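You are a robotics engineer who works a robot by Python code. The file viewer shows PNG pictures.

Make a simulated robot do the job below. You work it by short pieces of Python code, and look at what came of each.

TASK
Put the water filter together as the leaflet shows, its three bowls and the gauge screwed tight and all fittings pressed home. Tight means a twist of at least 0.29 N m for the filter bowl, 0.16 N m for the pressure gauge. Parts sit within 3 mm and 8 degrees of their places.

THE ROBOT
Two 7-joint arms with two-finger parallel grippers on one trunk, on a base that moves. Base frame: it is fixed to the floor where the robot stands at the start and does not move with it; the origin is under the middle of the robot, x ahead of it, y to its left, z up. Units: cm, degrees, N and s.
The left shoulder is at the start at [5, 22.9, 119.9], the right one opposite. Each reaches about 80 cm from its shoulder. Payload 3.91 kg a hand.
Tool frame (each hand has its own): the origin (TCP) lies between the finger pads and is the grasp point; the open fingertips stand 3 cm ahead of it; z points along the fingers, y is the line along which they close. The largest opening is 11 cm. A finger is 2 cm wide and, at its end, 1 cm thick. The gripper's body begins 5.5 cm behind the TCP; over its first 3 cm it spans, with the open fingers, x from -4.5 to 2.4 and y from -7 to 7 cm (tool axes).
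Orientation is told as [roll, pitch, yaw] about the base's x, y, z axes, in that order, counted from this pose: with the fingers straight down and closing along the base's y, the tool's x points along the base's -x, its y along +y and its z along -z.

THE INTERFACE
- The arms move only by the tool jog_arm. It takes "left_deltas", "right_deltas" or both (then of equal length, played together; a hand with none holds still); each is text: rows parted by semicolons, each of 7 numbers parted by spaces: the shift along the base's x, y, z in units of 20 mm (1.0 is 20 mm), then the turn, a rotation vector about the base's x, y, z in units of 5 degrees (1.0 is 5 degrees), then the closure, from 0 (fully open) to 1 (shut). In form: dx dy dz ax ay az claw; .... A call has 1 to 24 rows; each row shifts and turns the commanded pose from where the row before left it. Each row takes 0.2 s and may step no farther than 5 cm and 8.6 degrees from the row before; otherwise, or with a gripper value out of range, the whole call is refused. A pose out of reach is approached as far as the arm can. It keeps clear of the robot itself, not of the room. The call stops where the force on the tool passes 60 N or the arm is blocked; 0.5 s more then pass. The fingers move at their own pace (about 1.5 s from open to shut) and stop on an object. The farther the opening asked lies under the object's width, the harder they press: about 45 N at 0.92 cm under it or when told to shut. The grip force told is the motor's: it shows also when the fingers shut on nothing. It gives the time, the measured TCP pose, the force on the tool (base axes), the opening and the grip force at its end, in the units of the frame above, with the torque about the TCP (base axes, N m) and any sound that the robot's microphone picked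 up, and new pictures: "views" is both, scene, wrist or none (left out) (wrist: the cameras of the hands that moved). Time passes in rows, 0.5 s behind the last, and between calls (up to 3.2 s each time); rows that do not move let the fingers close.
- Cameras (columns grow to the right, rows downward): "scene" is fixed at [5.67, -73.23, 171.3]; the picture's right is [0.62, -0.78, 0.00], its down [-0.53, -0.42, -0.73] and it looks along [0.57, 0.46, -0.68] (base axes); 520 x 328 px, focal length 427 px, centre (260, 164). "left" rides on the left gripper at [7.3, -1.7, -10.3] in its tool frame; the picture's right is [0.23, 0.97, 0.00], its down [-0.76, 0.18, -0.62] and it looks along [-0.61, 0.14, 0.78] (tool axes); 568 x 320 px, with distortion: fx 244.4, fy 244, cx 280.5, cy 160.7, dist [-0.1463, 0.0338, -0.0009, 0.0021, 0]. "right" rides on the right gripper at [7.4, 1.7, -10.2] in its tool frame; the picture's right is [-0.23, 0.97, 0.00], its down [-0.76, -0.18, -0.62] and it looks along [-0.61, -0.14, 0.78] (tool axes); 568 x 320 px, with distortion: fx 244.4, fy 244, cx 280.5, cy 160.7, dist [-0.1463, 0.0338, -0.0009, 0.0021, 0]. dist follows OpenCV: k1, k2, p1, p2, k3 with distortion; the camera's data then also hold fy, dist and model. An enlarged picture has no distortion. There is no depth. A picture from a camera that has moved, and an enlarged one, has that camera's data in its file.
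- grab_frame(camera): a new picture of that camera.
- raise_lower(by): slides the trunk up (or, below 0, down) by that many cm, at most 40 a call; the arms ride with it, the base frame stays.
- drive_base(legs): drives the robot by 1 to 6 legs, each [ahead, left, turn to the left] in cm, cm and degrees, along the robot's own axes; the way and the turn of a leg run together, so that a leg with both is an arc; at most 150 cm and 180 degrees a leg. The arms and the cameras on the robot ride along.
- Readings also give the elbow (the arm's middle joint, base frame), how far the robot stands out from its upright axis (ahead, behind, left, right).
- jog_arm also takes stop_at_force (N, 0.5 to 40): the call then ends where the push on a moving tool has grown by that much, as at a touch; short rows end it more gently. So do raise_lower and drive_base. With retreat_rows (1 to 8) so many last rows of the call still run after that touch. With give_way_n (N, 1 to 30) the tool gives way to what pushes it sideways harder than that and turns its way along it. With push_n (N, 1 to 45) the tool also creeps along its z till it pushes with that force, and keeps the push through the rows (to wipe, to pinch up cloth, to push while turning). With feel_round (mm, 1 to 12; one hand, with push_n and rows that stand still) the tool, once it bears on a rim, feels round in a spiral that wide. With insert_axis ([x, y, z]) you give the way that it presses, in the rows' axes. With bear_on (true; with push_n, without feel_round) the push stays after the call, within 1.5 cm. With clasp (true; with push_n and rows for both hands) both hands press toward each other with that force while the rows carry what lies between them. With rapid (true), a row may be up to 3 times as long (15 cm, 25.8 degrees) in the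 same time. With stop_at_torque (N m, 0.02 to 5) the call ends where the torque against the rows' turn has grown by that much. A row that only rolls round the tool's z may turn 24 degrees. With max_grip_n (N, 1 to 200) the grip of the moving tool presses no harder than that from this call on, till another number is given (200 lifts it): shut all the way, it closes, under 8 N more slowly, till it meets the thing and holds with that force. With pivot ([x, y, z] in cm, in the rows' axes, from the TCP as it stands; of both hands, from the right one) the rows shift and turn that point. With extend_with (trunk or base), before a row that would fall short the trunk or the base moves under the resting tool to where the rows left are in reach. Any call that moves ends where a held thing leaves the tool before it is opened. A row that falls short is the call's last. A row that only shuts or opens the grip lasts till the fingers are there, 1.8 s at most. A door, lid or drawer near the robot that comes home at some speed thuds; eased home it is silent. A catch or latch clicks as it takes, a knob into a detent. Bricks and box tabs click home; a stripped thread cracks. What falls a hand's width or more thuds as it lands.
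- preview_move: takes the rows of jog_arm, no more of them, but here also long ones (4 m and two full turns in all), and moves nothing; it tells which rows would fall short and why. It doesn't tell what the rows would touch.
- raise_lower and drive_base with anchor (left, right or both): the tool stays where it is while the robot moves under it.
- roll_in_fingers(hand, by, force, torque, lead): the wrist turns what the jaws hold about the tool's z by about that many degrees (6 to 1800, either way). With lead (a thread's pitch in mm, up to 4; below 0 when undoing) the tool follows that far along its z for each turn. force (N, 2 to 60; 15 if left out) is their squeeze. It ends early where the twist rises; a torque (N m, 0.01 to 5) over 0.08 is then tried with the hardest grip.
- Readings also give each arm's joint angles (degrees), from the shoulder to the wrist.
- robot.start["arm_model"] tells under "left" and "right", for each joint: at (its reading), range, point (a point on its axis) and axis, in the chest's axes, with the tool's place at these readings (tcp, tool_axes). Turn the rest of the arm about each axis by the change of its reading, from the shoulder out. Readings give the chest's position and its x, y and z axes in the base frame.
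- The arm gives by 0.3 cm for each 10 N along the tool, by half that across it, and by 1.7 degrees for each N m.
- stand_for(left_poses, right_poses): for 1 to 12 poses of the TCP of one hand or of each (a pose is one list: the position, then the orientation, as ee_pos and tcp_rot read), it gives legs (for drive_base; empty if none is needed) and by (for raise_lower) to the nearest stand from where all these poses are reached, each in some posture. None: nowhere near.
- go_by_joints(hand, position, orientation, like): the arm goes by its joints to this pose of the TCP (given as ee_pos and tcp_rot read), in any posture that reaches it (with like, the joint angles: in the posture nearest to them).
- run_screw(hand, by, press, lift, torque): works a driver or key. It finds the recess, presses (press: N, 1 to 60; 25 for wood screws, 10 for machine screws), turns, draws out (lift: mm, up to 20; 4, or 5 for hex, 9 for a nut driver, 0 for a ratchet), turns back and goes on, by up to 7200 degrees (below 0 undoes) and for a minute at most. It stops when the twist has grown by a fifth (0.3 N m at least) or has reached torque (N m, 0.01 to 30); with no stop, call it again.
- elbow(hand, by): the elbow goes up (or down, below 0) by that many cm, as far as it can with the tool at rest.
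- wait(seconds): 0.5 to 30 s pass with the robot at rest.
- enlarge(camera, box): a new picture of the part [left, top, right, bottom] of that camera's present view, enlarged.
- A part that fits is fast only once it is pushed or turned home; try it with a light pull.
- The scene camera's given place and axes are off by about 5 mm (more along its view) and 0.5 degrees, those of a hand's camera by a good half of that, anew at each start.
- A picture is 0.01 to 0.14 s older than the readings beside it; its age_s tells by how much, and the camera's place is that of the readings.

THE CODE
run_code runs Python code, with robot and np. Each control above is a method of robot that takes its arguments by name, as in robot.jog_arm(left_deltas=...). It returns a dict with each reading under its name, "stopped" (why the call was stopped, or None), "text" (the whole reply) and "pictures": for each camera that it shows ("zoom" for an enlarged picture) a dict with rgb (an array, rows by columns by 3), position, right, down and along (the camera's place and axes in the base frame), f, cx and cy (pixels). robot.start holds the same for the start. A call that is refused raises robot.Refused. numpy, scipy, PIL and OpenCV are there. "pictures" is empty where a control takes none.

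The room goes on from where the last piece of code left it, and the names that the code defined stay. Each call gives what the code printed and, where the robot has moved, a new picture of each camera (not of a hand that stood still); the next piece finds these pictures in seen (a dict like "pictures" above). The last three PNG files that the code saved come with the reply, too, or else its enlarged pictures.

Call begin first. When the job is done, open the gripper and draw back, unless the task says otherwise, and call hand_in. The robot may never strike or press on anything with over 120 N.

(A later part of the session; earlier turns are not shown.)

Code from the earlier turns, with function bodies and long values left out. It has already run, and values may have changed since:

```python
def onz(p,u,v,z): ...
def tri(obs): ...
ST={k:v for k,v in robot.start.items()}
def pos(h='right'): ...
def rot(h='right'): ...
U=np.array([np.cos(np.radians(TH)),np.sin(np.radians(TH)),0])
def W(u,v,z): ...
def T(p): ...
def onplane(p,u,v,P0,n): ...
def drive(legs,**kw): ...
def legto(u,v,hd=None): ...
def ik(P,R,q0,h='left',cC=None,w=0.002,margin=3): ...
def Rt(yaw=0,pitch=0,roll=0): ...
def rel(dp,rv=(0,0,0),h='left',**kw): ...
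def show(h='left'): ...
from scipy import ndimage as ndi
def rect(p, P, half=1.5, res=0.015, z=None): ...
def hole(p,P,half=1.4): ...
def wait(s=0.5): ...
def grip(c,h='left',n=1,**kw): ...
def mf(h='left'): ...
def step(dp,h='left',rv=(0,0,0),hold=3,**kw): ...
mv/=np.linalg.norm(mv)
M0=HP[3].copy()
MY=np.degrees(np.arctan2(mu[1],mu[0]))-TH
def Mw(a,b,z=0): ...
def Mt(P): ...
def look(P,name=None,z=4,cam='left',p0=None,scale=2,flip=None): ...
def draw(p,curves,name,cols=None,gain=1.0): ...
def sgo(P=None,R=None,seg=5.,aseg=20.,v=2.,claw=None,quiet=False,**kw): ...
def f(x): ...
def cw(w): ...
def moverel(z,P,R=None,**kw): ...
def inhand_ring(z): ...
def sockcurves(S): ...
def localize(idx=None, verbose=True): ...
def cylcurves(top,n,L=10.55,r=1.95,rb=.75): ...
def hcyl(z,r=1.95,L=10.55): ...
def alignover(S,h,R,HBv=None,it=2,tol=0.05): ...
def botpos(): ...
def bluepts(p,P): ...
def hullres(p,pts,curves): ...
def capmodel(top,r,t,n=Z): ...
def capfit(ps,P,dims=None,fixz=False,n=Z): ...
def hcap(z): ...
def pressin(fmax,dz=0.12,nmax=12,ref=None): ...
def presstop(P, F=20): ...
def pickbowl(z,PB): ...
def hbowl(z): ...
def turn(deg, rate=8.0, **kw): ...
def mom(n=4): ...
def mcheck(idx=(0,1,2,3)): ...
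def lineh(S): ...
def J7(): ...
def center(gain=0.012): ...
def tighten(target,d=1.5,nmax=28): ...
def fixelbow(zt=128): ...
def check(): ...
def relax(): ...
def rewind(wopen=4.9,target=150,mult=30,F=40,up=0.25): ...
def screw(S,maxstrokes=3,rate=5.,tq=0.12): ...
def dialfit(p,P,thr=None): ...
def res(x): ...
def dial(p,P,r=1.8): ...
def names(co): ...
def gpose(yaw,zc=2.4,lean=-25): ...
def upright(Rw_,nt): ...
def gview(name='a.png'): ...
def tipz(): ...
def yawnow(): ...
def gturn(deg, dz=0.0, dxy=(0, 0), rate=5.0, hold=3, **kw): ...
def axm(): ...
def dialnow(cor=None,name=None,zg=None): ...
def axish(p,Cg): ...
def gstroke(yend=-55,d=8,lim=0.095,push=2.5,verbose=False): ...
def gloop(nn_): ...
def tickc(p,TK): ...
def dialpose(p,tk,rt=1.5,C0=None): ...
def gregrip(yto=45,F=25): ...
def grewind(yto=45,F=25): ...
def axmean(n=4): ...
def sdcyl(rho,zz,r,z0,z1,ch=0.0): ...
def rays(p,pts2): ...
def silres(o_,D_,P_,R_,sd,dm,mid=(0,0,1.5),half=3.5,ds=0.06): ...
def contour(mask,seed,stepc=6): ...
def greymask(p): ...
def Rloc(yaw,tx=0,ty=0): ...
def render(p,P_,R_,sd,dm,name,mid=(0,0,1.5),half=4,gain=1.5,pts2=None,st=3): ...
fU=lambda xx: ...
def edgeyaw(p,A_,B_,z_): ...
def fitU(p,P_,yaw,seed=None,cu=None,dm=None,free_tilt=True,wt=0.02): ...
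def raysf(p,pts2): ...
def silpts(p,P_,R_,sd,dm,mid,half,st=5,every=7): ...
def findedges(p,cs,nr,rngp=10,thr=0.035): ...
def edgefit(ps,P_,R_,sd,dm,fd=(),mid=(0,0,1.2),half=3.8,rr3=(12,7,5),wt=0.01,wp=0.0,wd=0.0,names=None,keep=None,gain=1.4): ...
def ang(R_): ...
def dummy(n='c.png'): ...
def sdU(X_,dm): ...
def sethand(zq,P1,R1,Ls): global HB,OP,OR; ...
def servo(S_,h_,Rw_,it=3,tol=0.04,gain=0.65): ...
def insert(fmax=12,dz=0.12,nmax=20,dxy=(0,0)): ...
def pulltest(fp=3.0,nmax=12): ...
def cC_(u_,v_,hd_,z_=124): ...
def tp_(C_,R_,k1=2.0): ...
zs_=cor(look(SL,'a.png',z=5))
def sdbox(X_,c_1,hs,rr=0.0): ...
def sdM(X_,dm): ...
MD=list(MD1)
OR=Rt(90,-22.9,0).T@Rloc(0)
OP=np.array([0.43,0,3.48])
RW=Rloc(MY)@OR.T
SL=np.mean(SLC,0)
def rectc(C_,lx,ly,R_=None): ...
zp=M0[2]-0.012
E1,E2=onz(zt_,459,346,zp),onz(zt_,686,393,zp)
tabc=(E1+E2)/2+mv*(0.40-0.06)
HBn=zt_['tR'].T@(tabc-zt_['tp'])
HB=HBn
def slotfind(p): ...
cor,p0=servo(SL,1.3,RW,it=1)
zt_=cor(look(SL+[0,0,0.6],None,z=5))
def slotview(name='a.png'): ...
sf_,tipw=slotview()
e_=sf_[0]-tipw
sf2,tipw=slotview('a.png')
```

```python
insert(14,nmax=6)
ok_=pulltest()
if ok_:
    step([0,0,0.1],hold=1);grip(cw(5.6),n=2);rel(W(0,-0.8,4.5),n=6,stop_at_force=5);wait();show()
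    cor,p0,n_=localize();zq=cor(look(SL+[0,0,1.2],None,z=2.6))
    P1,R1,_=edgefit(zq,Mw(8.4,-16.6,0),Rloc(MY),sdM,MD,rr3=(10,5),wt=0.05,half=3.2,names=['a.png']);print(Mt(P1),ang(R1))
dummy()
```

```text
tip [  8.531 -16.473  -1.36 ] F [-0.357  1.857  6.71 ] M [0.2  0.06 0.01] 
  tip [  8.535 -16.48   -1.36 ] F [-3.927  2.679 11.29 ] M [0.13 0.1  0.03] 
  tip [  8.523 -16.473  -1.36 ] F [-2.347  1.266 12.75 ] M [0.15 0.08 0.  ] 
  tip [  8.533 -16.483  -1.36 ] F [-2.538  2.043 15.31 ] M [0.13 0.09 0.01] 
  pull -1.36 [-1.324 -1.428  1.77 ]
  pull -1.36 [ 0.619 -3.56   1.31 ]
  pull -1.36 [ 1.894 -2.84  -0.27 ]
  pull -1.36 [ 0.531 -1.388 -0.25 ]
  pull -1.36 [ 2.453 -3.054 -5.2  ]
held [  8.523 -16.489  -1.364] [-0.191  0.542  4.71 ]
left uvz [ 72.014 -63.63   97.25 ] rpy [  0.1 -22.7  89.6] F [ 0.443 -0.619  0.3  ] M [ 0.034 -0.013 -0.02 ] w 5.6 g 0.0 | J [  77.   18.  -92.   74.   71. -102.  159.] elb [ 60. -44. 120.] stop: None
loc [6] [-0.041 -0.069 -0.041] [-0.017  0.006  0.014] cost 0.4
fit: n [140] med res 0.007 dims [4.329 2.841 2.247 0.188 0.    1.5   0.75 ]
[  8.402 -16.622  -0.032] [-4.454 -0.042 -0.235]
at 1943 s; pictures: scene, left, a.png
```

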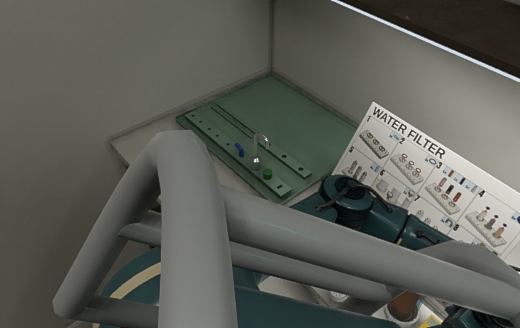

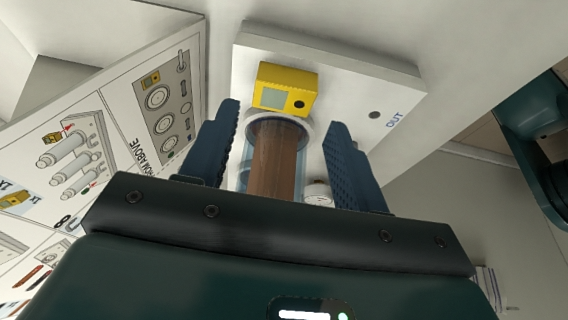

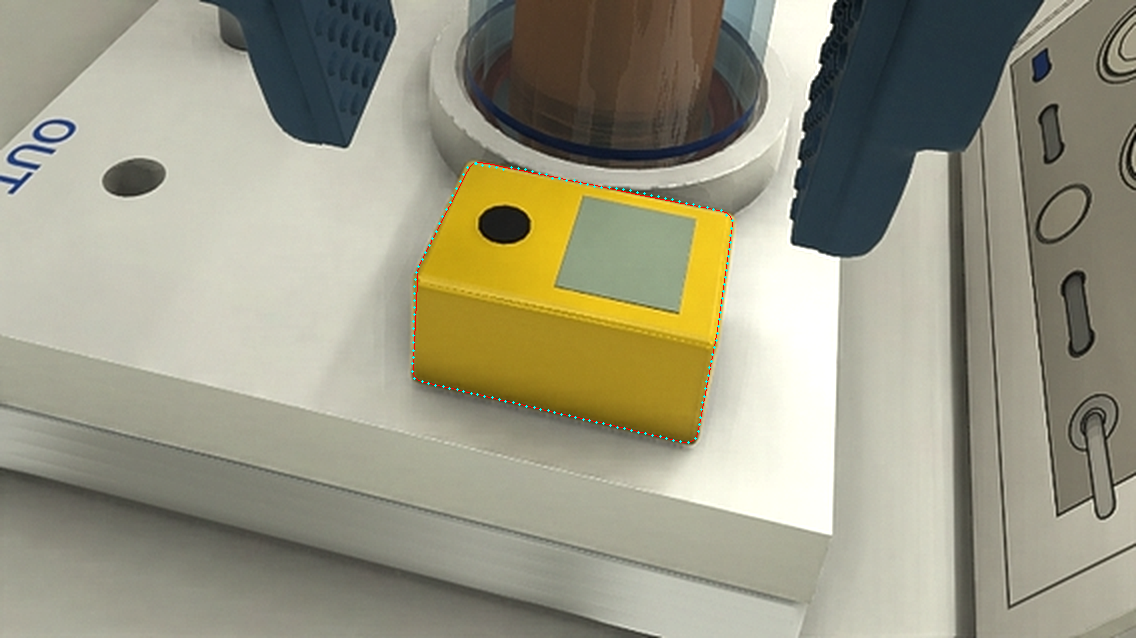

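```python
sgo(W(71,-67,100),RW,quiet=True)
sgo(W(65,-68,105),Rt(55,-23),quiet=True)
sgo(W(63,-60,111),Rt(27,-15))
drive([[0,0,-27.3]])
drive([legto(20,-23)]);show()
GV=W(76.45,-7.2,87.87)
RGV=Rt(0.5,-45)
q_=np.array(ST['left_joint angles'])
for P_,R_ in ((W(68,-18,101),Rt(0,-15)),(W(70,-8,96),Rt(0,-35)),(tp_(GV+[0,0,1.3],RGV,2.4),RGV),(W(70,-7,94),RGV),(W(70,10,94),RGV),(W(74.5,10.7,91),RGV)):
    q_,e_,el_=ik(P_,R_,q_);print(T(P_),q_.round(),round(e_,2),el_.round())
```

```text
left uvz [ 62.998 -59.879 110.9  ] rpy [  0.1 -15.   26.7] F [ 0.767 -1.162  0.   ] M [-0.002  0.01   0.02 ] w 5.6 g 0.0 | J [ 96.  41. -90. 121.  82. -98. 118.] elb [ 58. -32. 129.] stop: None
base [  5.72 -69.15 -52.3 ] uv [ 20.436 -66.309] hd -39.9 chest [ 20.155 -66.524 126.2  ] out [44.6, 29.5, 47.5, 58.3] trunk [-48.1, 2.2]
base [ 15.56 -25.93 -52.3 ] uv [ 20.765 -21.984] hd -39.9 chest [ 21.028 -22.295 126.21 ] out [44.7, 29.5, 47.4, 58.4] trunk [-48.1, 2.2]
left uvz [ 62.034 -36.265 110.83 ] rpy [  0.2 -15.1  -0.8] F [-0.109 -0.434  0.   ] M [-0.016  0.027  0.01 ] w 5.6 g 0.0 | J [ 96.  41. -90. 121.  82. -98. 118.] elb [ 71.  -9. 129.] stop: None
[ 68. -18. 101.] [  85.   82. -101.  136.   63.  -81.   98.] 0.0 [ 64.  11. 125.]
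[70. -8. 96.] [  74.  100. -116.  140.   18.  -67.  105.] 0.0 [ 57.  18. 126.]
[74.753 -7.215 90.867] [  68.   89. -121.  127.   -1.  -65.  122.] 0.0 [ 61.  15. 125.]
[70. -7. 94.] [  67.   95. -122.  139.   -3.  -72.  121.] 0.0 [ 58.  17. 126.]
[70. 10. 94.] [  62.  124. -126.  127.  -24.  -35.  127.] 0.0 [ 45.  22. 133.]
[74.5 10.7 91. ] [  66.  115. -127.  116.  -22.  -33.  129.] 0.0 [ 49.  21. 130.]
at 1954 s; pictures: scene, right, left
```

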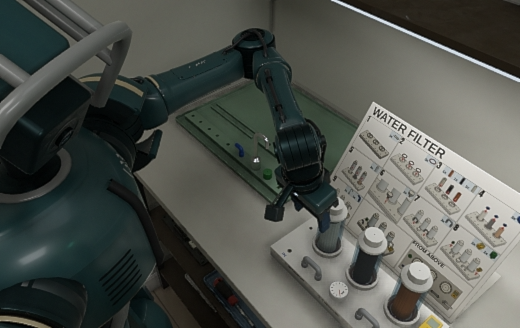

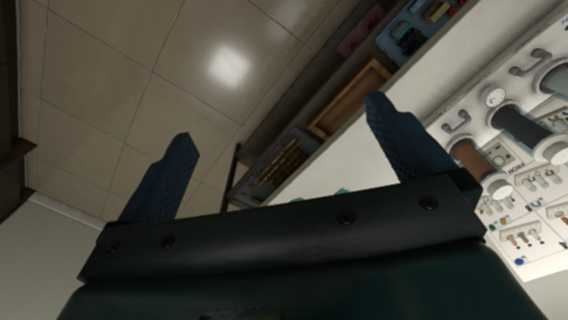

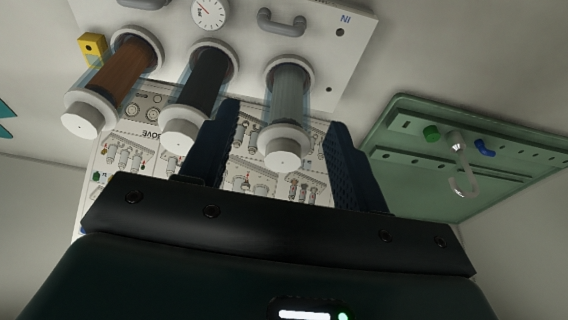

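```python
sgo(W(66,-26,110),Rt(0,-15),quiet=True)
drive([legto(14.5,-23)])
sgo(W(66,-19,103),Rt(0,-20),claw=cw(3.6),quiet=True)
sgo(W(68.5,-8,97),Rt(0,-35),quiet=True)
sgo(W(71,-7.2,93.2),RGV);wait()
za=look(GV+[0,0,1.5],'a.png',z=2.6)
zb=look(GV+W(-3,0,6),'b.png',z=4,cam='scene');dummy()
```

```text
base [  9.5  -26.12 -52.3 ] uv [ 14.887 -23.471] hd -39.9 chest [ 14.773 -23.322 126.12 ] out [40.9, 29.5, 55.6, 58.4] trunk [-48.1, 2.2]
left uvz [70.957 -7.273 93.2  ] rpy [  0.3 -45.1   0.3] F [ 0.107 -0.488  0.7  ] M [-0.012  0.008  0.02 ] w 3.61 g 0.0 | J [  68.   94. -115.  126.    4.  -60.  115.] elb [ 53.  15. 126.] stop: None
at 1966 s; pictures: scene, right, left, a.png, b.png
```

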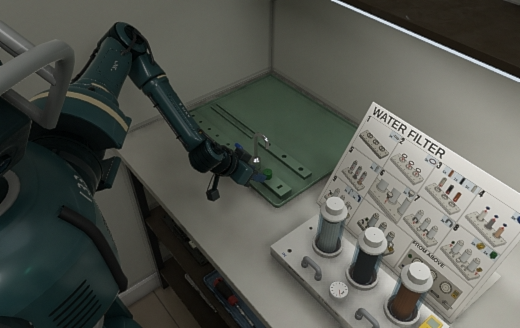

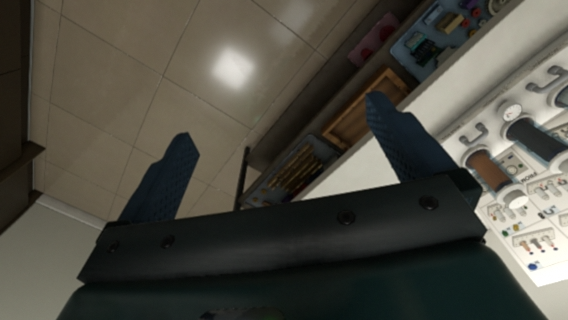

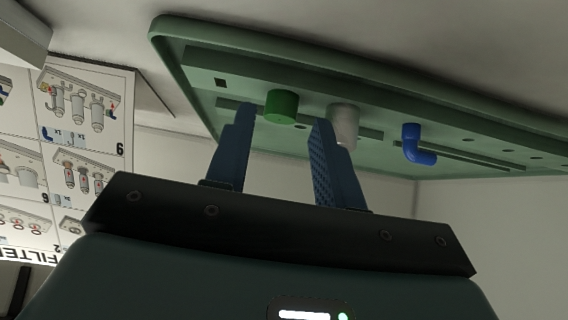

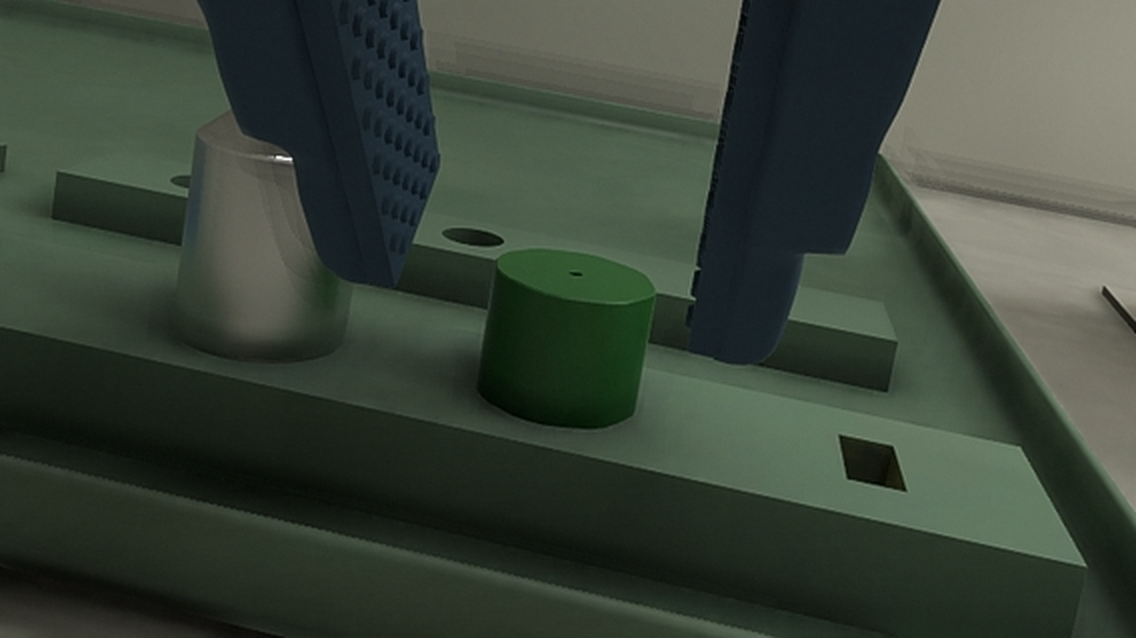

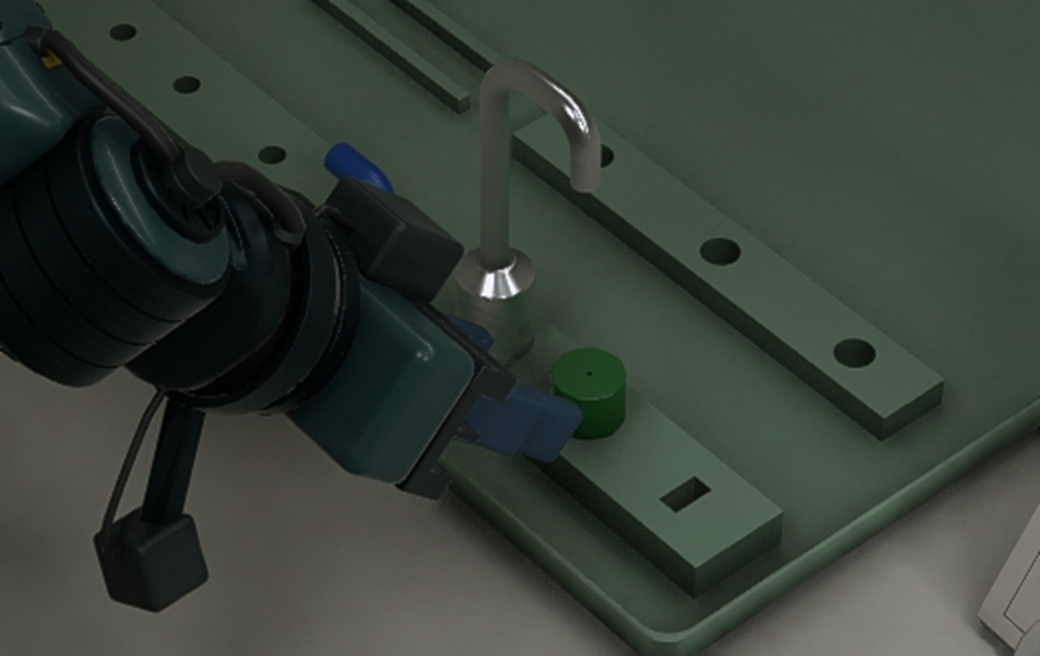

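```python
def sdG(X_,dm):
    r1,h1,ch,Ls,rs=dm[:5];rho=np.hypot(X_[...,0],X_[...,1]);z_=X_[...,2]
    d=sdcyl(rho,z_,r1,0,h1,ch)
    if Ls>0: d=np.minimum(d,sdcyl(rho,z_,rs,-Ls,0.1,0.08))
    return d
dt=tri([(za,575,273),(zb,590,373)]) if False else None
GD=[1.15,2.1,0.03,0,0.38]
Gb=onz(za,565,428,87.87);print('front bottom',T(Gb))
P1,R1,GD1=edgefit(za,Gb+1.15*U,Rloc(0),sdG,GD,fd=(0,1),rr3=(15,8,5),wt=0.1,wp=0.3,wd=0.05,half=2.2,names=['a.png']);print(T(P1),ang(R1))
render(zb,P1,R1,sdG,GD1,'b.png',half=2.2)
Fb=onz(za,262,360,87.87);print('tap front bottom',T(Fb),'edges',T(onplane(za,177,312,Fb+1.4*U,U)) if True else '',T(onplane(za,348,322,Fb+1.4*U,U)))
dummy()
```

```text
front bottom [75.232 -7.635 87.87 ]
fit: n [58] med res 0.009 dims [1.048 2.085 0.03  0.    0.38 ]
[76.344 -7.501 87.863] [ 0.003 -0.062  0.   ]
tap front bottom [75.299 -2.788 87.87 ] edges [76.699 -0.654 87.774] [76.699 -3.647 88.225]
at 1966 s; pictures: a.png, b.png
```

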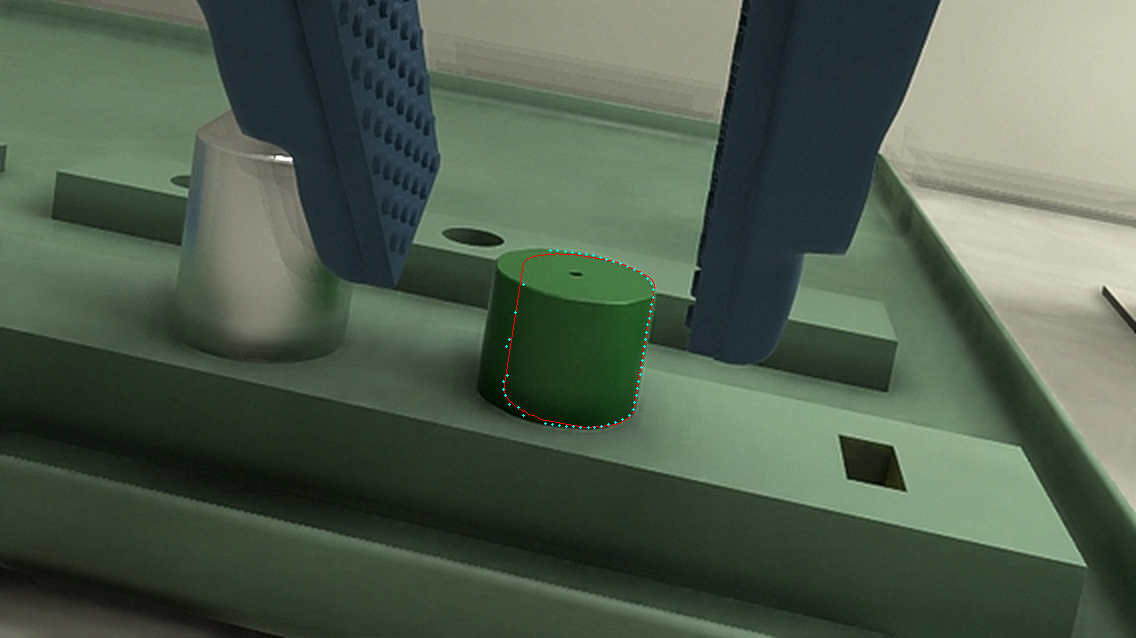

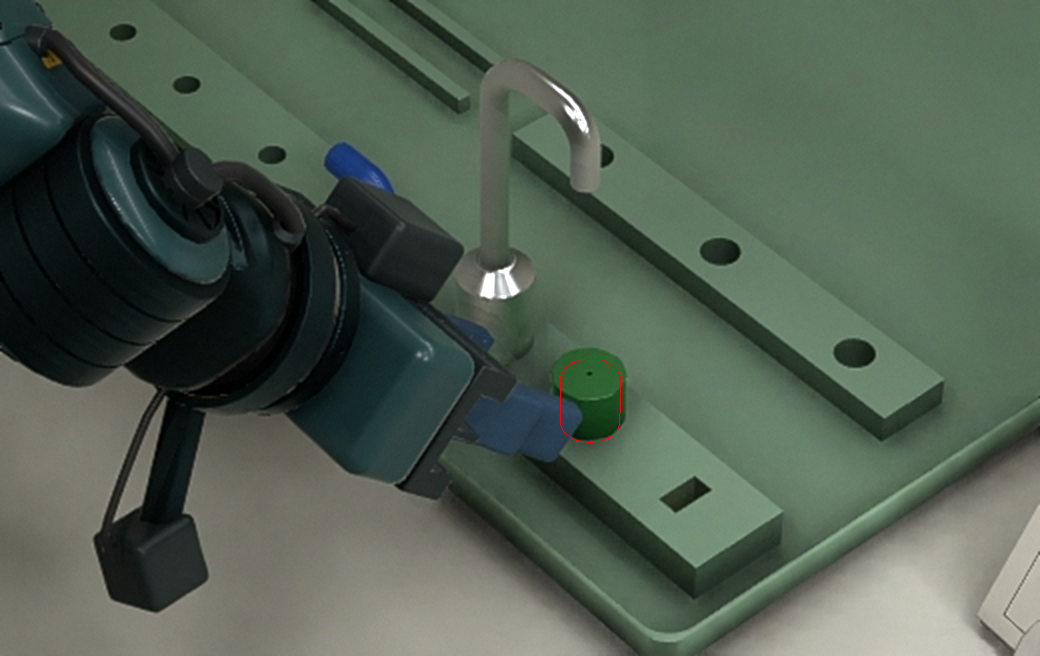

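```python
dt,er=tri([(za,575,273),(zb,590,373)]);print(T(dt),er)
GD=[1.27,2.1,0.03,0,0.38]
P1,R1,GD1=edgefit(za,dt*[1,1,0]+[0,0,87.87],Rloc(0),sdG,GD,fd=(0,1),rr3=(15,8,5),wt=0.1,wp=0.2,wd=0.05,half=2.2,names=['a.png']);print(T(P1),ang(R1))
render(zb,P1,R1,sdG,GD1,'b.png',half=2.2);dummy()
```

```text
[76.565 -7.25  89.856] [0.02, 0.02]
fit: n [82] med res 0.005 dims [1.272 2.017 0.03  0.    0.38 ]
[76.588 -7.268 87.81 ] [0.158 0.105 0.   ]
at 1966 s; pictures: a.png, b.png
```

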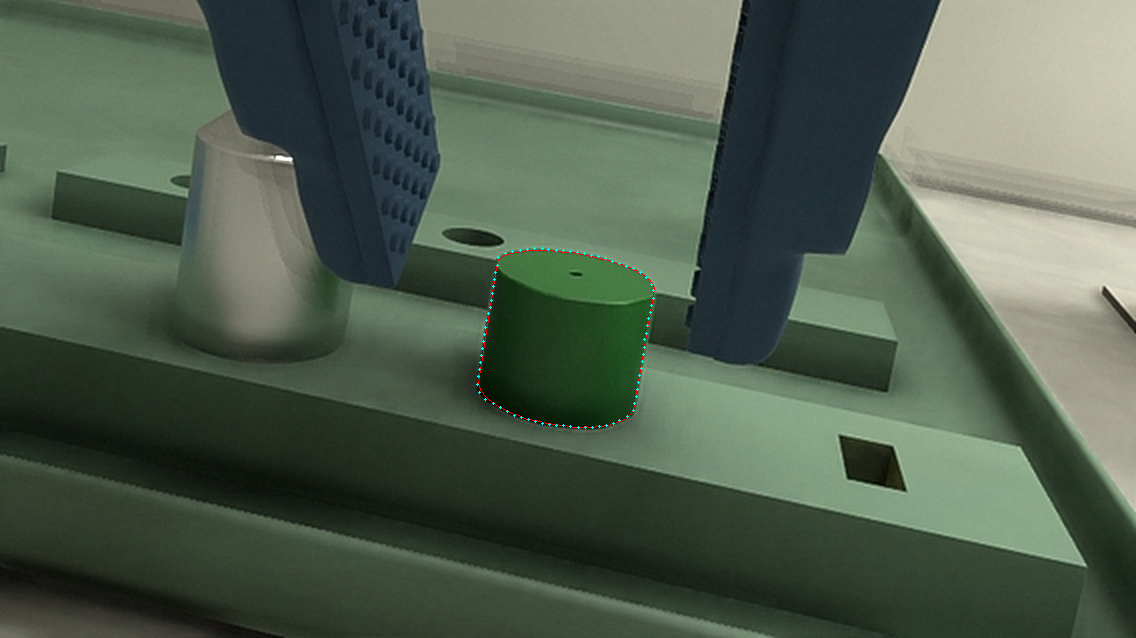

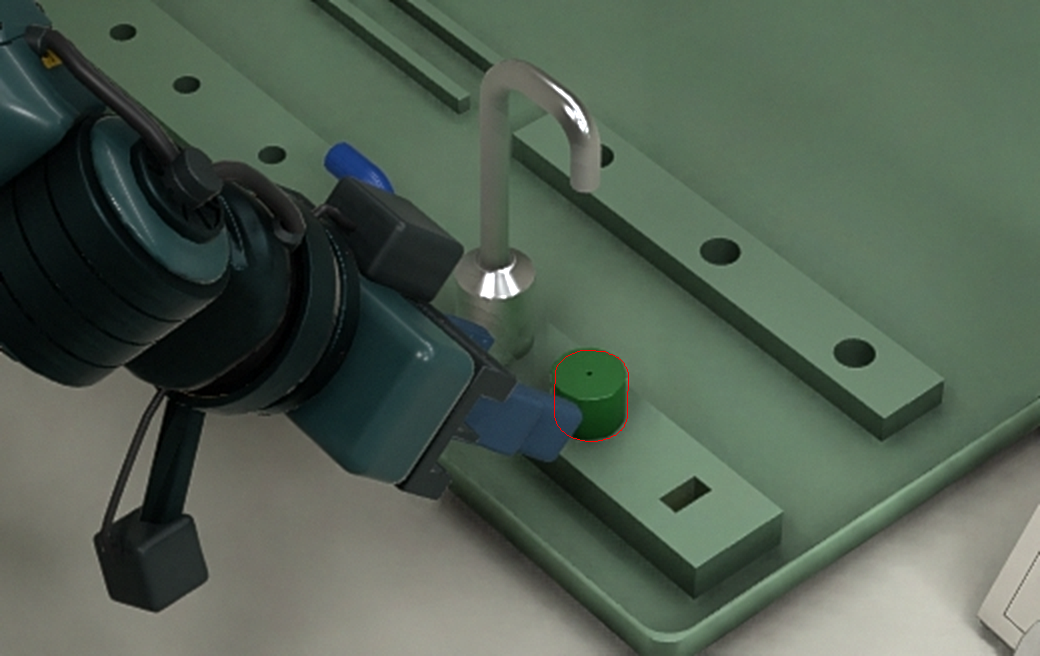

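```python
GD=list(GD1);GV=P1.copy()
RGV=Rt(12,-45)
def gtarget(Pb,R_,h_=1.0,beyond=0.3):
    hz=R_[:,2]*[1,1,0];hz/=np.linalg.norm(hz);return Pb+[0,0,h_]+hz*beyond-R_@np.array([0,0,3.0])
PG=gtarget(GV,RGV)
moverel(za,PG-RGV[:,2]*2.8,RGV,n=5,claw=cw(3.3));wait()
za=look(GV+[0,0,1.2],None,z=2.6)
P1,R1,_=edgefit(za,GV,Rloc(0),sdG,GD,rr3=(20,10,5),wt=0.1,half=2.2);print(T(P1))
PG=gtarget(P1,RGV);e_=PG-za['tp'];lat_=e_-RGV[:,2]*(e_@RGV[:,2]);print(T(lat_),e_@RGV[:,2])
if np.linalg.norm(lat_)>0.06: rel(lat_*0.75,n=1)
rel(RGV[:,2]*(e_@RGV[:,2]),n=8,stop_at_force=3);wait();show()
za=look(GV+[0,0,1.2],None,z=2.4)
P1,R1,_=edgefit(za,P1,Rloc(0),sdG,GD,rr3=(15,8,5),wt=0.1,half=2.2,names=['a.png'])
lo_=za['tR'].T@(gtarget(P1,RGV)-za['tp']);print('off',lo_)
zb=look(GV+W(-1,0,4),'b.png',z=5,cam='scene');dummy()
```

```text
fit: n [89] med res 0.004 dims [1.272 2.017 0.03  0.    0.38 ]
[76.546 -7.195 87.876]
[-0.108  0.103 -0.084] 2.695369021487352
left uvz [74.794 -7.586 90.99 ] rpy [  0.1 -45.   11.9] F [-0.154 -1.16   0.3  ] M [0.011 0.043 0.   ] w 3.26 g 0.0 | J [  67.   84. -113.  115.   13.  -65.  121.] elb [ 56.  12. 124.] stop: None
fit: n [95] med res 0.005 dims [1.272 2.017 0.03  0.    0.38 ]
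off [-0.1   -0.067 -0.056]
at 1971 s; pictures: scene, left, a.png, b.png
```

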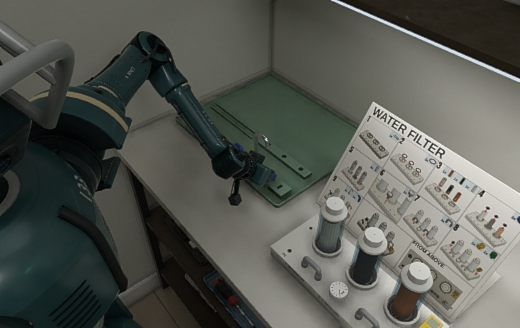

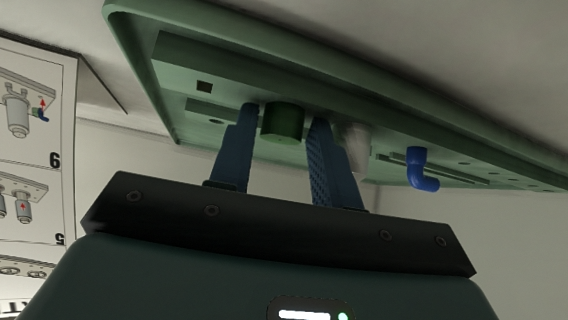

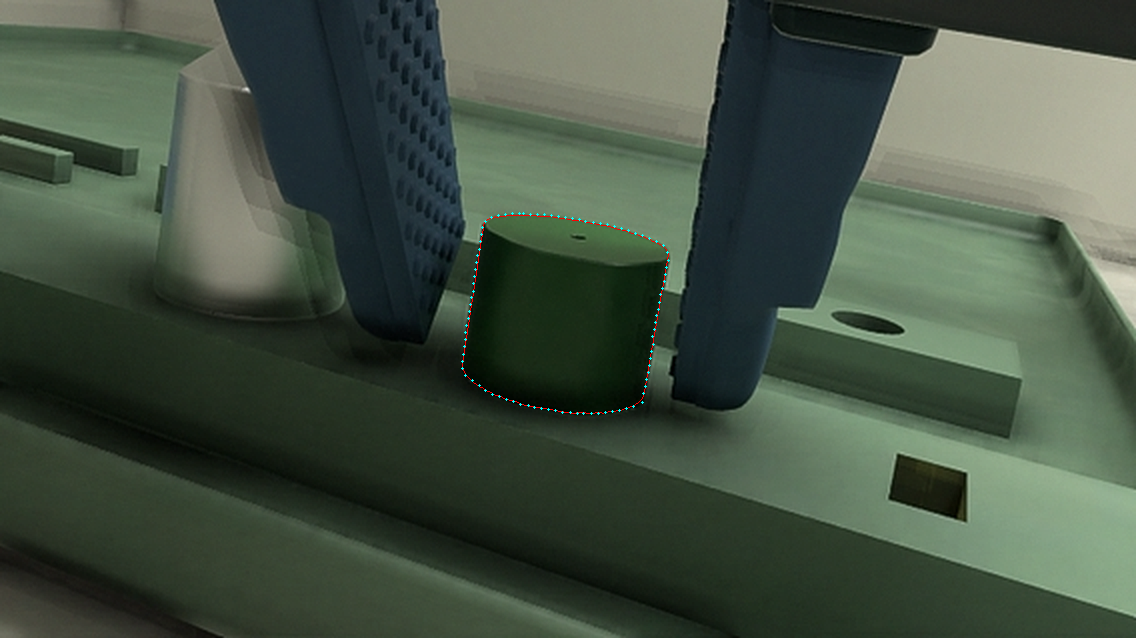

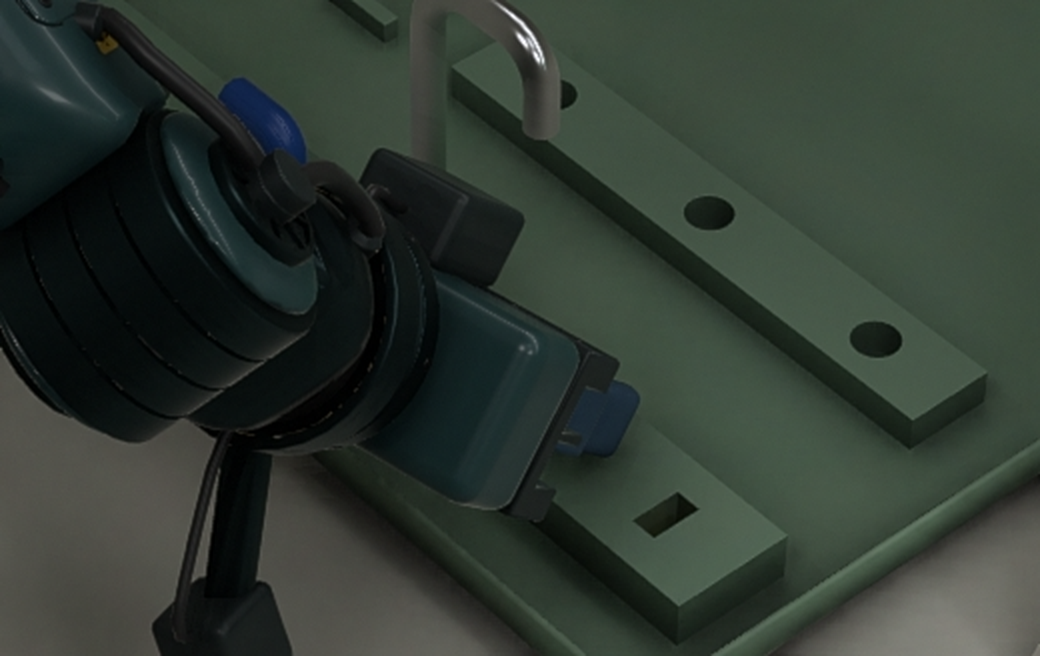

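```python
grip(1.0,n=2,max_grip_n=20);step([0,0,0]);show();print(mf())
assert 2.2<ST['left_width']<2.7
Pi_=za['tR'].T@(P1-za['tp']);Pi_[1]=0;Ri_=za['tR'].T@Rloc(0)
rel([0,0,1.8],n=7,stop_at_force=8);show()
rel(W(-5,0,0.5),n=5,stop_at_force=5);wait();show()
zq=look(pos('left')+rot('left')@np.array([0.5,0,3.3]),None,z=3)
GDh=GD[:3]+[1.1,0.38]
P1,R1,GD1=edgefit(zq,zq['tp']+zq['tR']@Pi_,zq['tR']@Ri_,sdG,GDh,fd=(3,4),rr3=(15,8,5),wt=0.05,wd=0.02,half=2.4,mid=(0,0,.6),names=['a.png'])
print(Pi_,zq['tR'].T@(P1-zq['tp']),ang(R1));GDh=list(GD1);sethand(zq,P1,R1,GDh[3])
HK=W(75.97,16.03,87.87)
sgo(W(69.5,15,94.5),RGV)
sgo(HK+[0,0,1.6]-RGV@HB,RGV);wait()
zq=look(HK+[0,0,1.5],'b.png',z=3);h_=hole(zq,HK);print(T(h_[0]),h_[1:],T(zq['tp']+zq['tR']@HB));dummy()
```

```text
left uvz [74.793 -7.627 90.99 ] rpy [  0.1 -45.   11.9] F [ 0.326  0.379 -0.6  ] M [-0.016  0.027 -0.02 ] w 2.45 g 17.2 | J [  67.   84. -113.  115.   13.  -65.  121.] elb [ 56.  12. 124.] stop: None
[ 0.178 -0.156  0.1  ]
left uvz [74.569 -7.728 92.95 ] rpy [  0. -45.  12.] F [0.705 0.053 0.2  ] M [-0.01  -0.002  0.02 ] w 2.45 g 17.0 | J [  69.   87. -111.  118.   15.  -67.  118.] elb [ 55.  13. 125.] stop: None
left uvz [69.536 -7.657 93.37 ] rpy [  0.1 -45.   12. ] F [ 0.596 -0.381  0.1  ] M [-0.01  -0.002  0.01 ] w 2.45 g 17.1 | J [  66.   89. -112.  128.   10.  -73.  123.] elb [ 55.  14. 125.] stop: None
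fit: n [136] med res 0.007 dims [1.272 2.017 0.03  1.268 0.384]
[0.822 0.    3.438] [0.829 0.026 3.43 ] [-0.826 -0.088  0.06 ]
left uvz [69.436 15.154 94.27 ] rpy [  0.1 -45.   12. ] F [-0.26  0.25 -0.2 ] M [-0.004  0.02  -0.01 ] w 2.45 g 17.4 | J [  64.  121. -120.  114.   -6.  -31.  121.] elb [ 40.  21. 132.] stop: None
left uvz [74.492 15.395 93.8  ] rpy [  0.  -45.   11.9] F [ 0.605 -0.891  0.3  ] M [ 0.017  0.014 -0.02 ] w 2.45 g 17.1 | J [  62.  114. -115.  105.    1.  -28.  119.] elb [ 44.  20. 131.] stop: None
[76.151 16.226 87.87 ] (np.float64(0.5377488759382628), np.float64(0.0019454536139371092)) [76.097 15.779 89.634]
at 1985 s; pictures: scene, left, a.png, b.png
```

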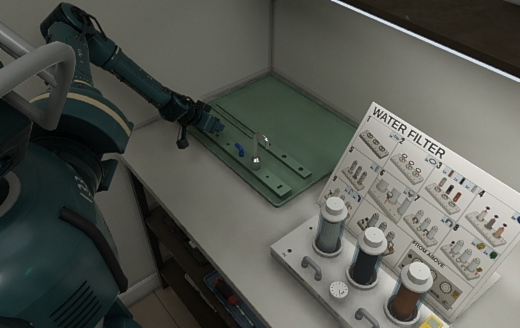

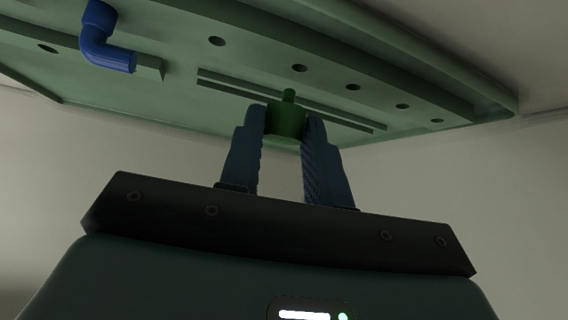

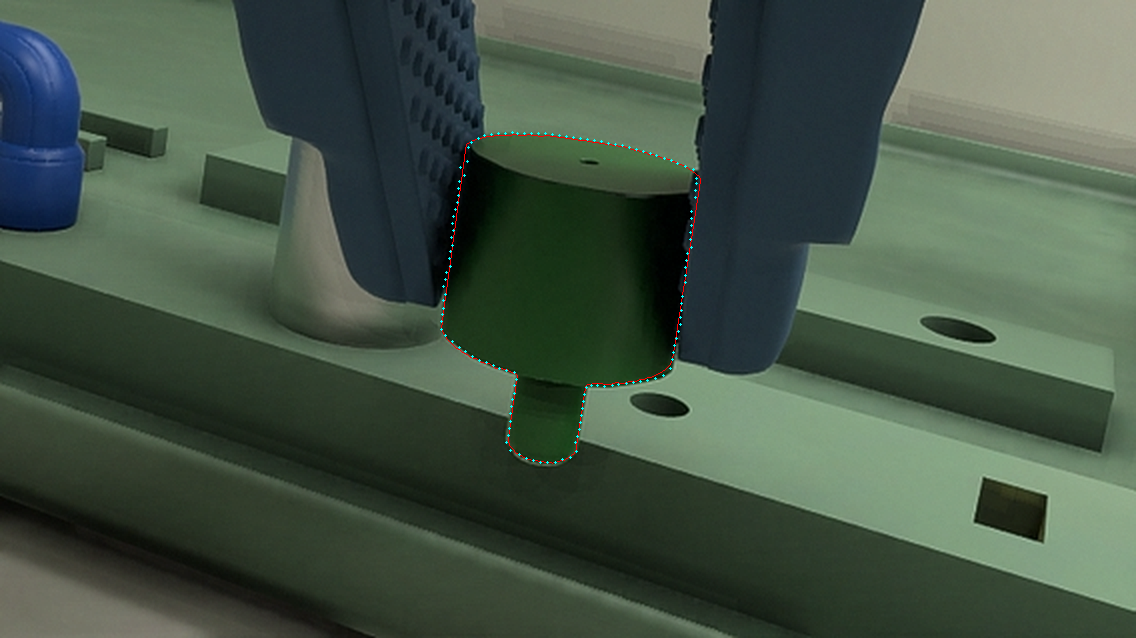

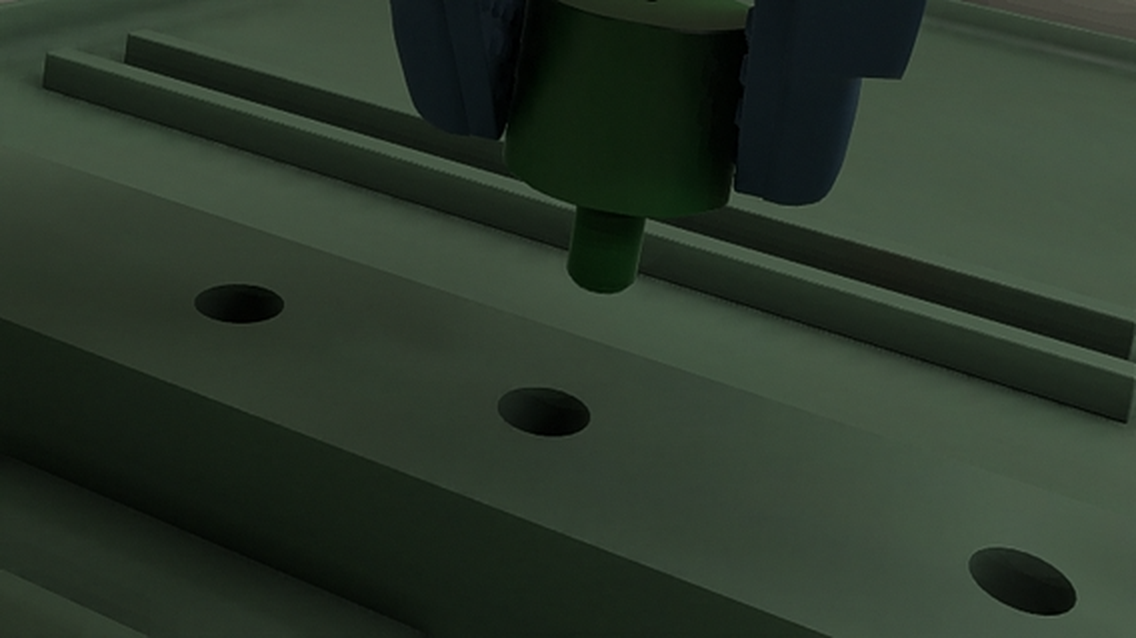

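```python
def striphole(P_):
    zq=look(P_+[0,0,1.0],'b.png',z=3.5);h_=hole(zq,P_);c_1=zq['position']
    Hc=c_1+(h_[0]-c_1)*(0.5*(1+0.531/h_[1]));tipw=zq['tp']+zq['tR']@HB;print(T(Hc),h_[1],T(tipw));return Hc,tipw
Hc,tipw=striphole(HK);rel(Hc+[0,0,0.8]-tipw,n=3);wait()
Hc,tipw=striphole(HK);e_=Hc-tipw;rel([e_[0]*.7,e_[1]*.7,0],n=1)
z0_=pos('left')[2]
rel([0,0,e_[2]-GDh[3]-0.25],n=16,stop_at_force=2.5);show();print('went down',z0_-pos('left')[2],'expected',-e_[2]+GDh[3])
zq=look(HK+[0,0,1.0],'a.png',z=3);dummy()
```

```text
[76.063 16.195 87.924] 0.5381997935223181 [76.097 15.779 89.634]
[76.003 16.206 87.871] 0.5311471555246502 [76.088 16.364 88.668]
left uvz [74.32  15.757 90.95 ] rpy [  0.  -45.   11.8] F [0.803 0.074 2.5  ] M [ 0.005 -0.071  0.   ] w 2.45 g 17.0 | J [  68.  111. -124.  101.   -6.  -28.  126.] elb [ 45.  19. 129.] stop: None
went down 2.1499999999999915 expected 2.0644596027894906
at 1990 s; pictures: scene, left, b.png, a.png
```

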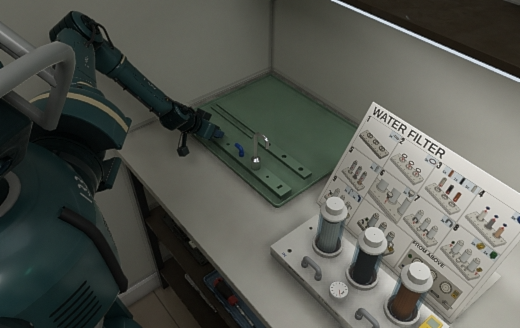

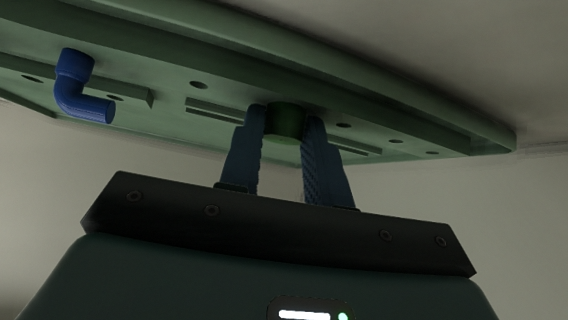

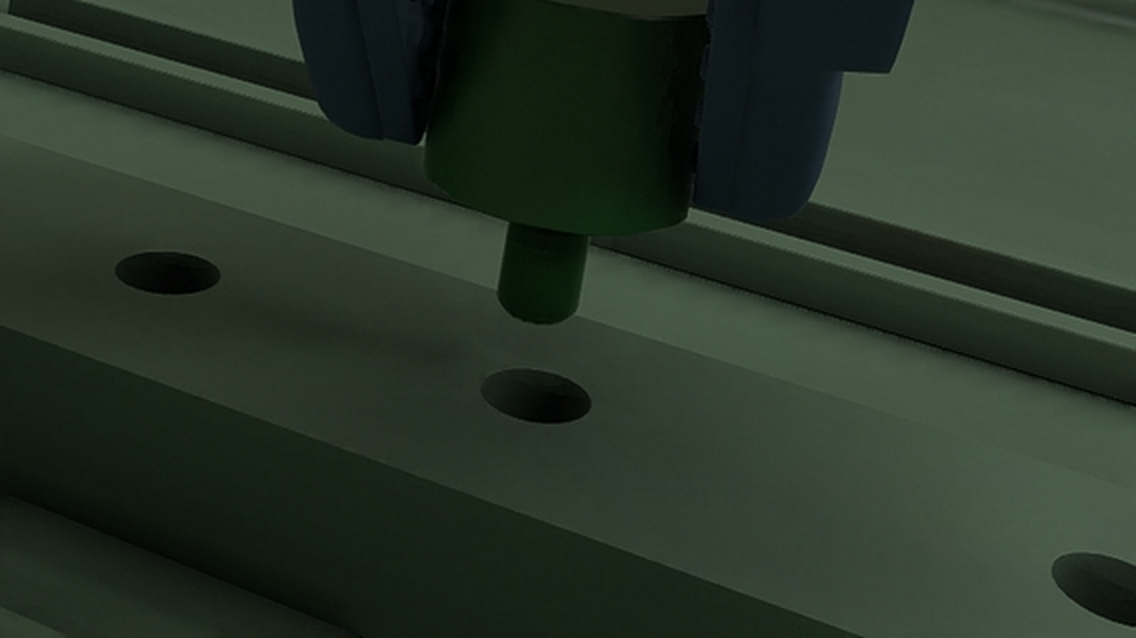

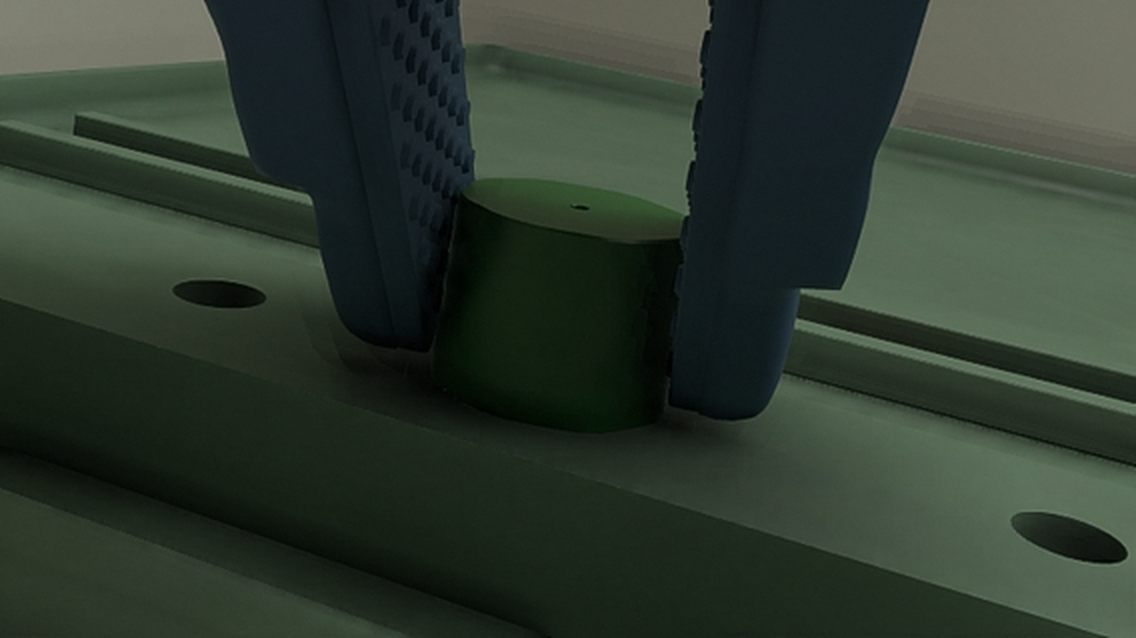

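```python
GV=pos('left')+rot('left')@OP
step([0,0,0.05],hold=1);grip(cw(3.6),n=2);rel(-RGV[:,2]*3+[0,0,1.0],n=5,stop_at_force=4)
sgo(W(73.5,16,98),Rt(0,-25),quiet=True)
RG3=Rt(-78,-25)
sgo(gtarget(GV,RG3,0.75,0.25)+[0,0,3.5],RG3,aseg=12);wait()
za=look(GV+[0,0,1.2],None,z=3)
P1,R1,_=edgefit(za,GV,Rloc(0),sdG,GD,rr3=(25,12,6),wt=0.1,half=2.2,names=['a.png']);print(T(P1),T(GV))
zb=look(GV+W(-1,2,6),'b.png',z=3,cam='scene');dummy()
```

```text
left uvz [75.898 17.056 94.71 ] rpy [  0.1 -25.  -78. ] F [-0.879 -0.193  0.5  ] M [ 0.012 -0.008  0.01 ] w 3.56 g 0.1 | J [  5. 101. -72.  59.  -2.  57.  60.] elb [ 53.  15. 131.] stop: None
fit: n [110] med res 0.008 dims [1.272 2.017 0.03  0.    0.38 ]
[75.867 16.104 87.866] [76.115 16.158 87.939]
at 2002 s; pictures: scene, left, a.png, b.png
```

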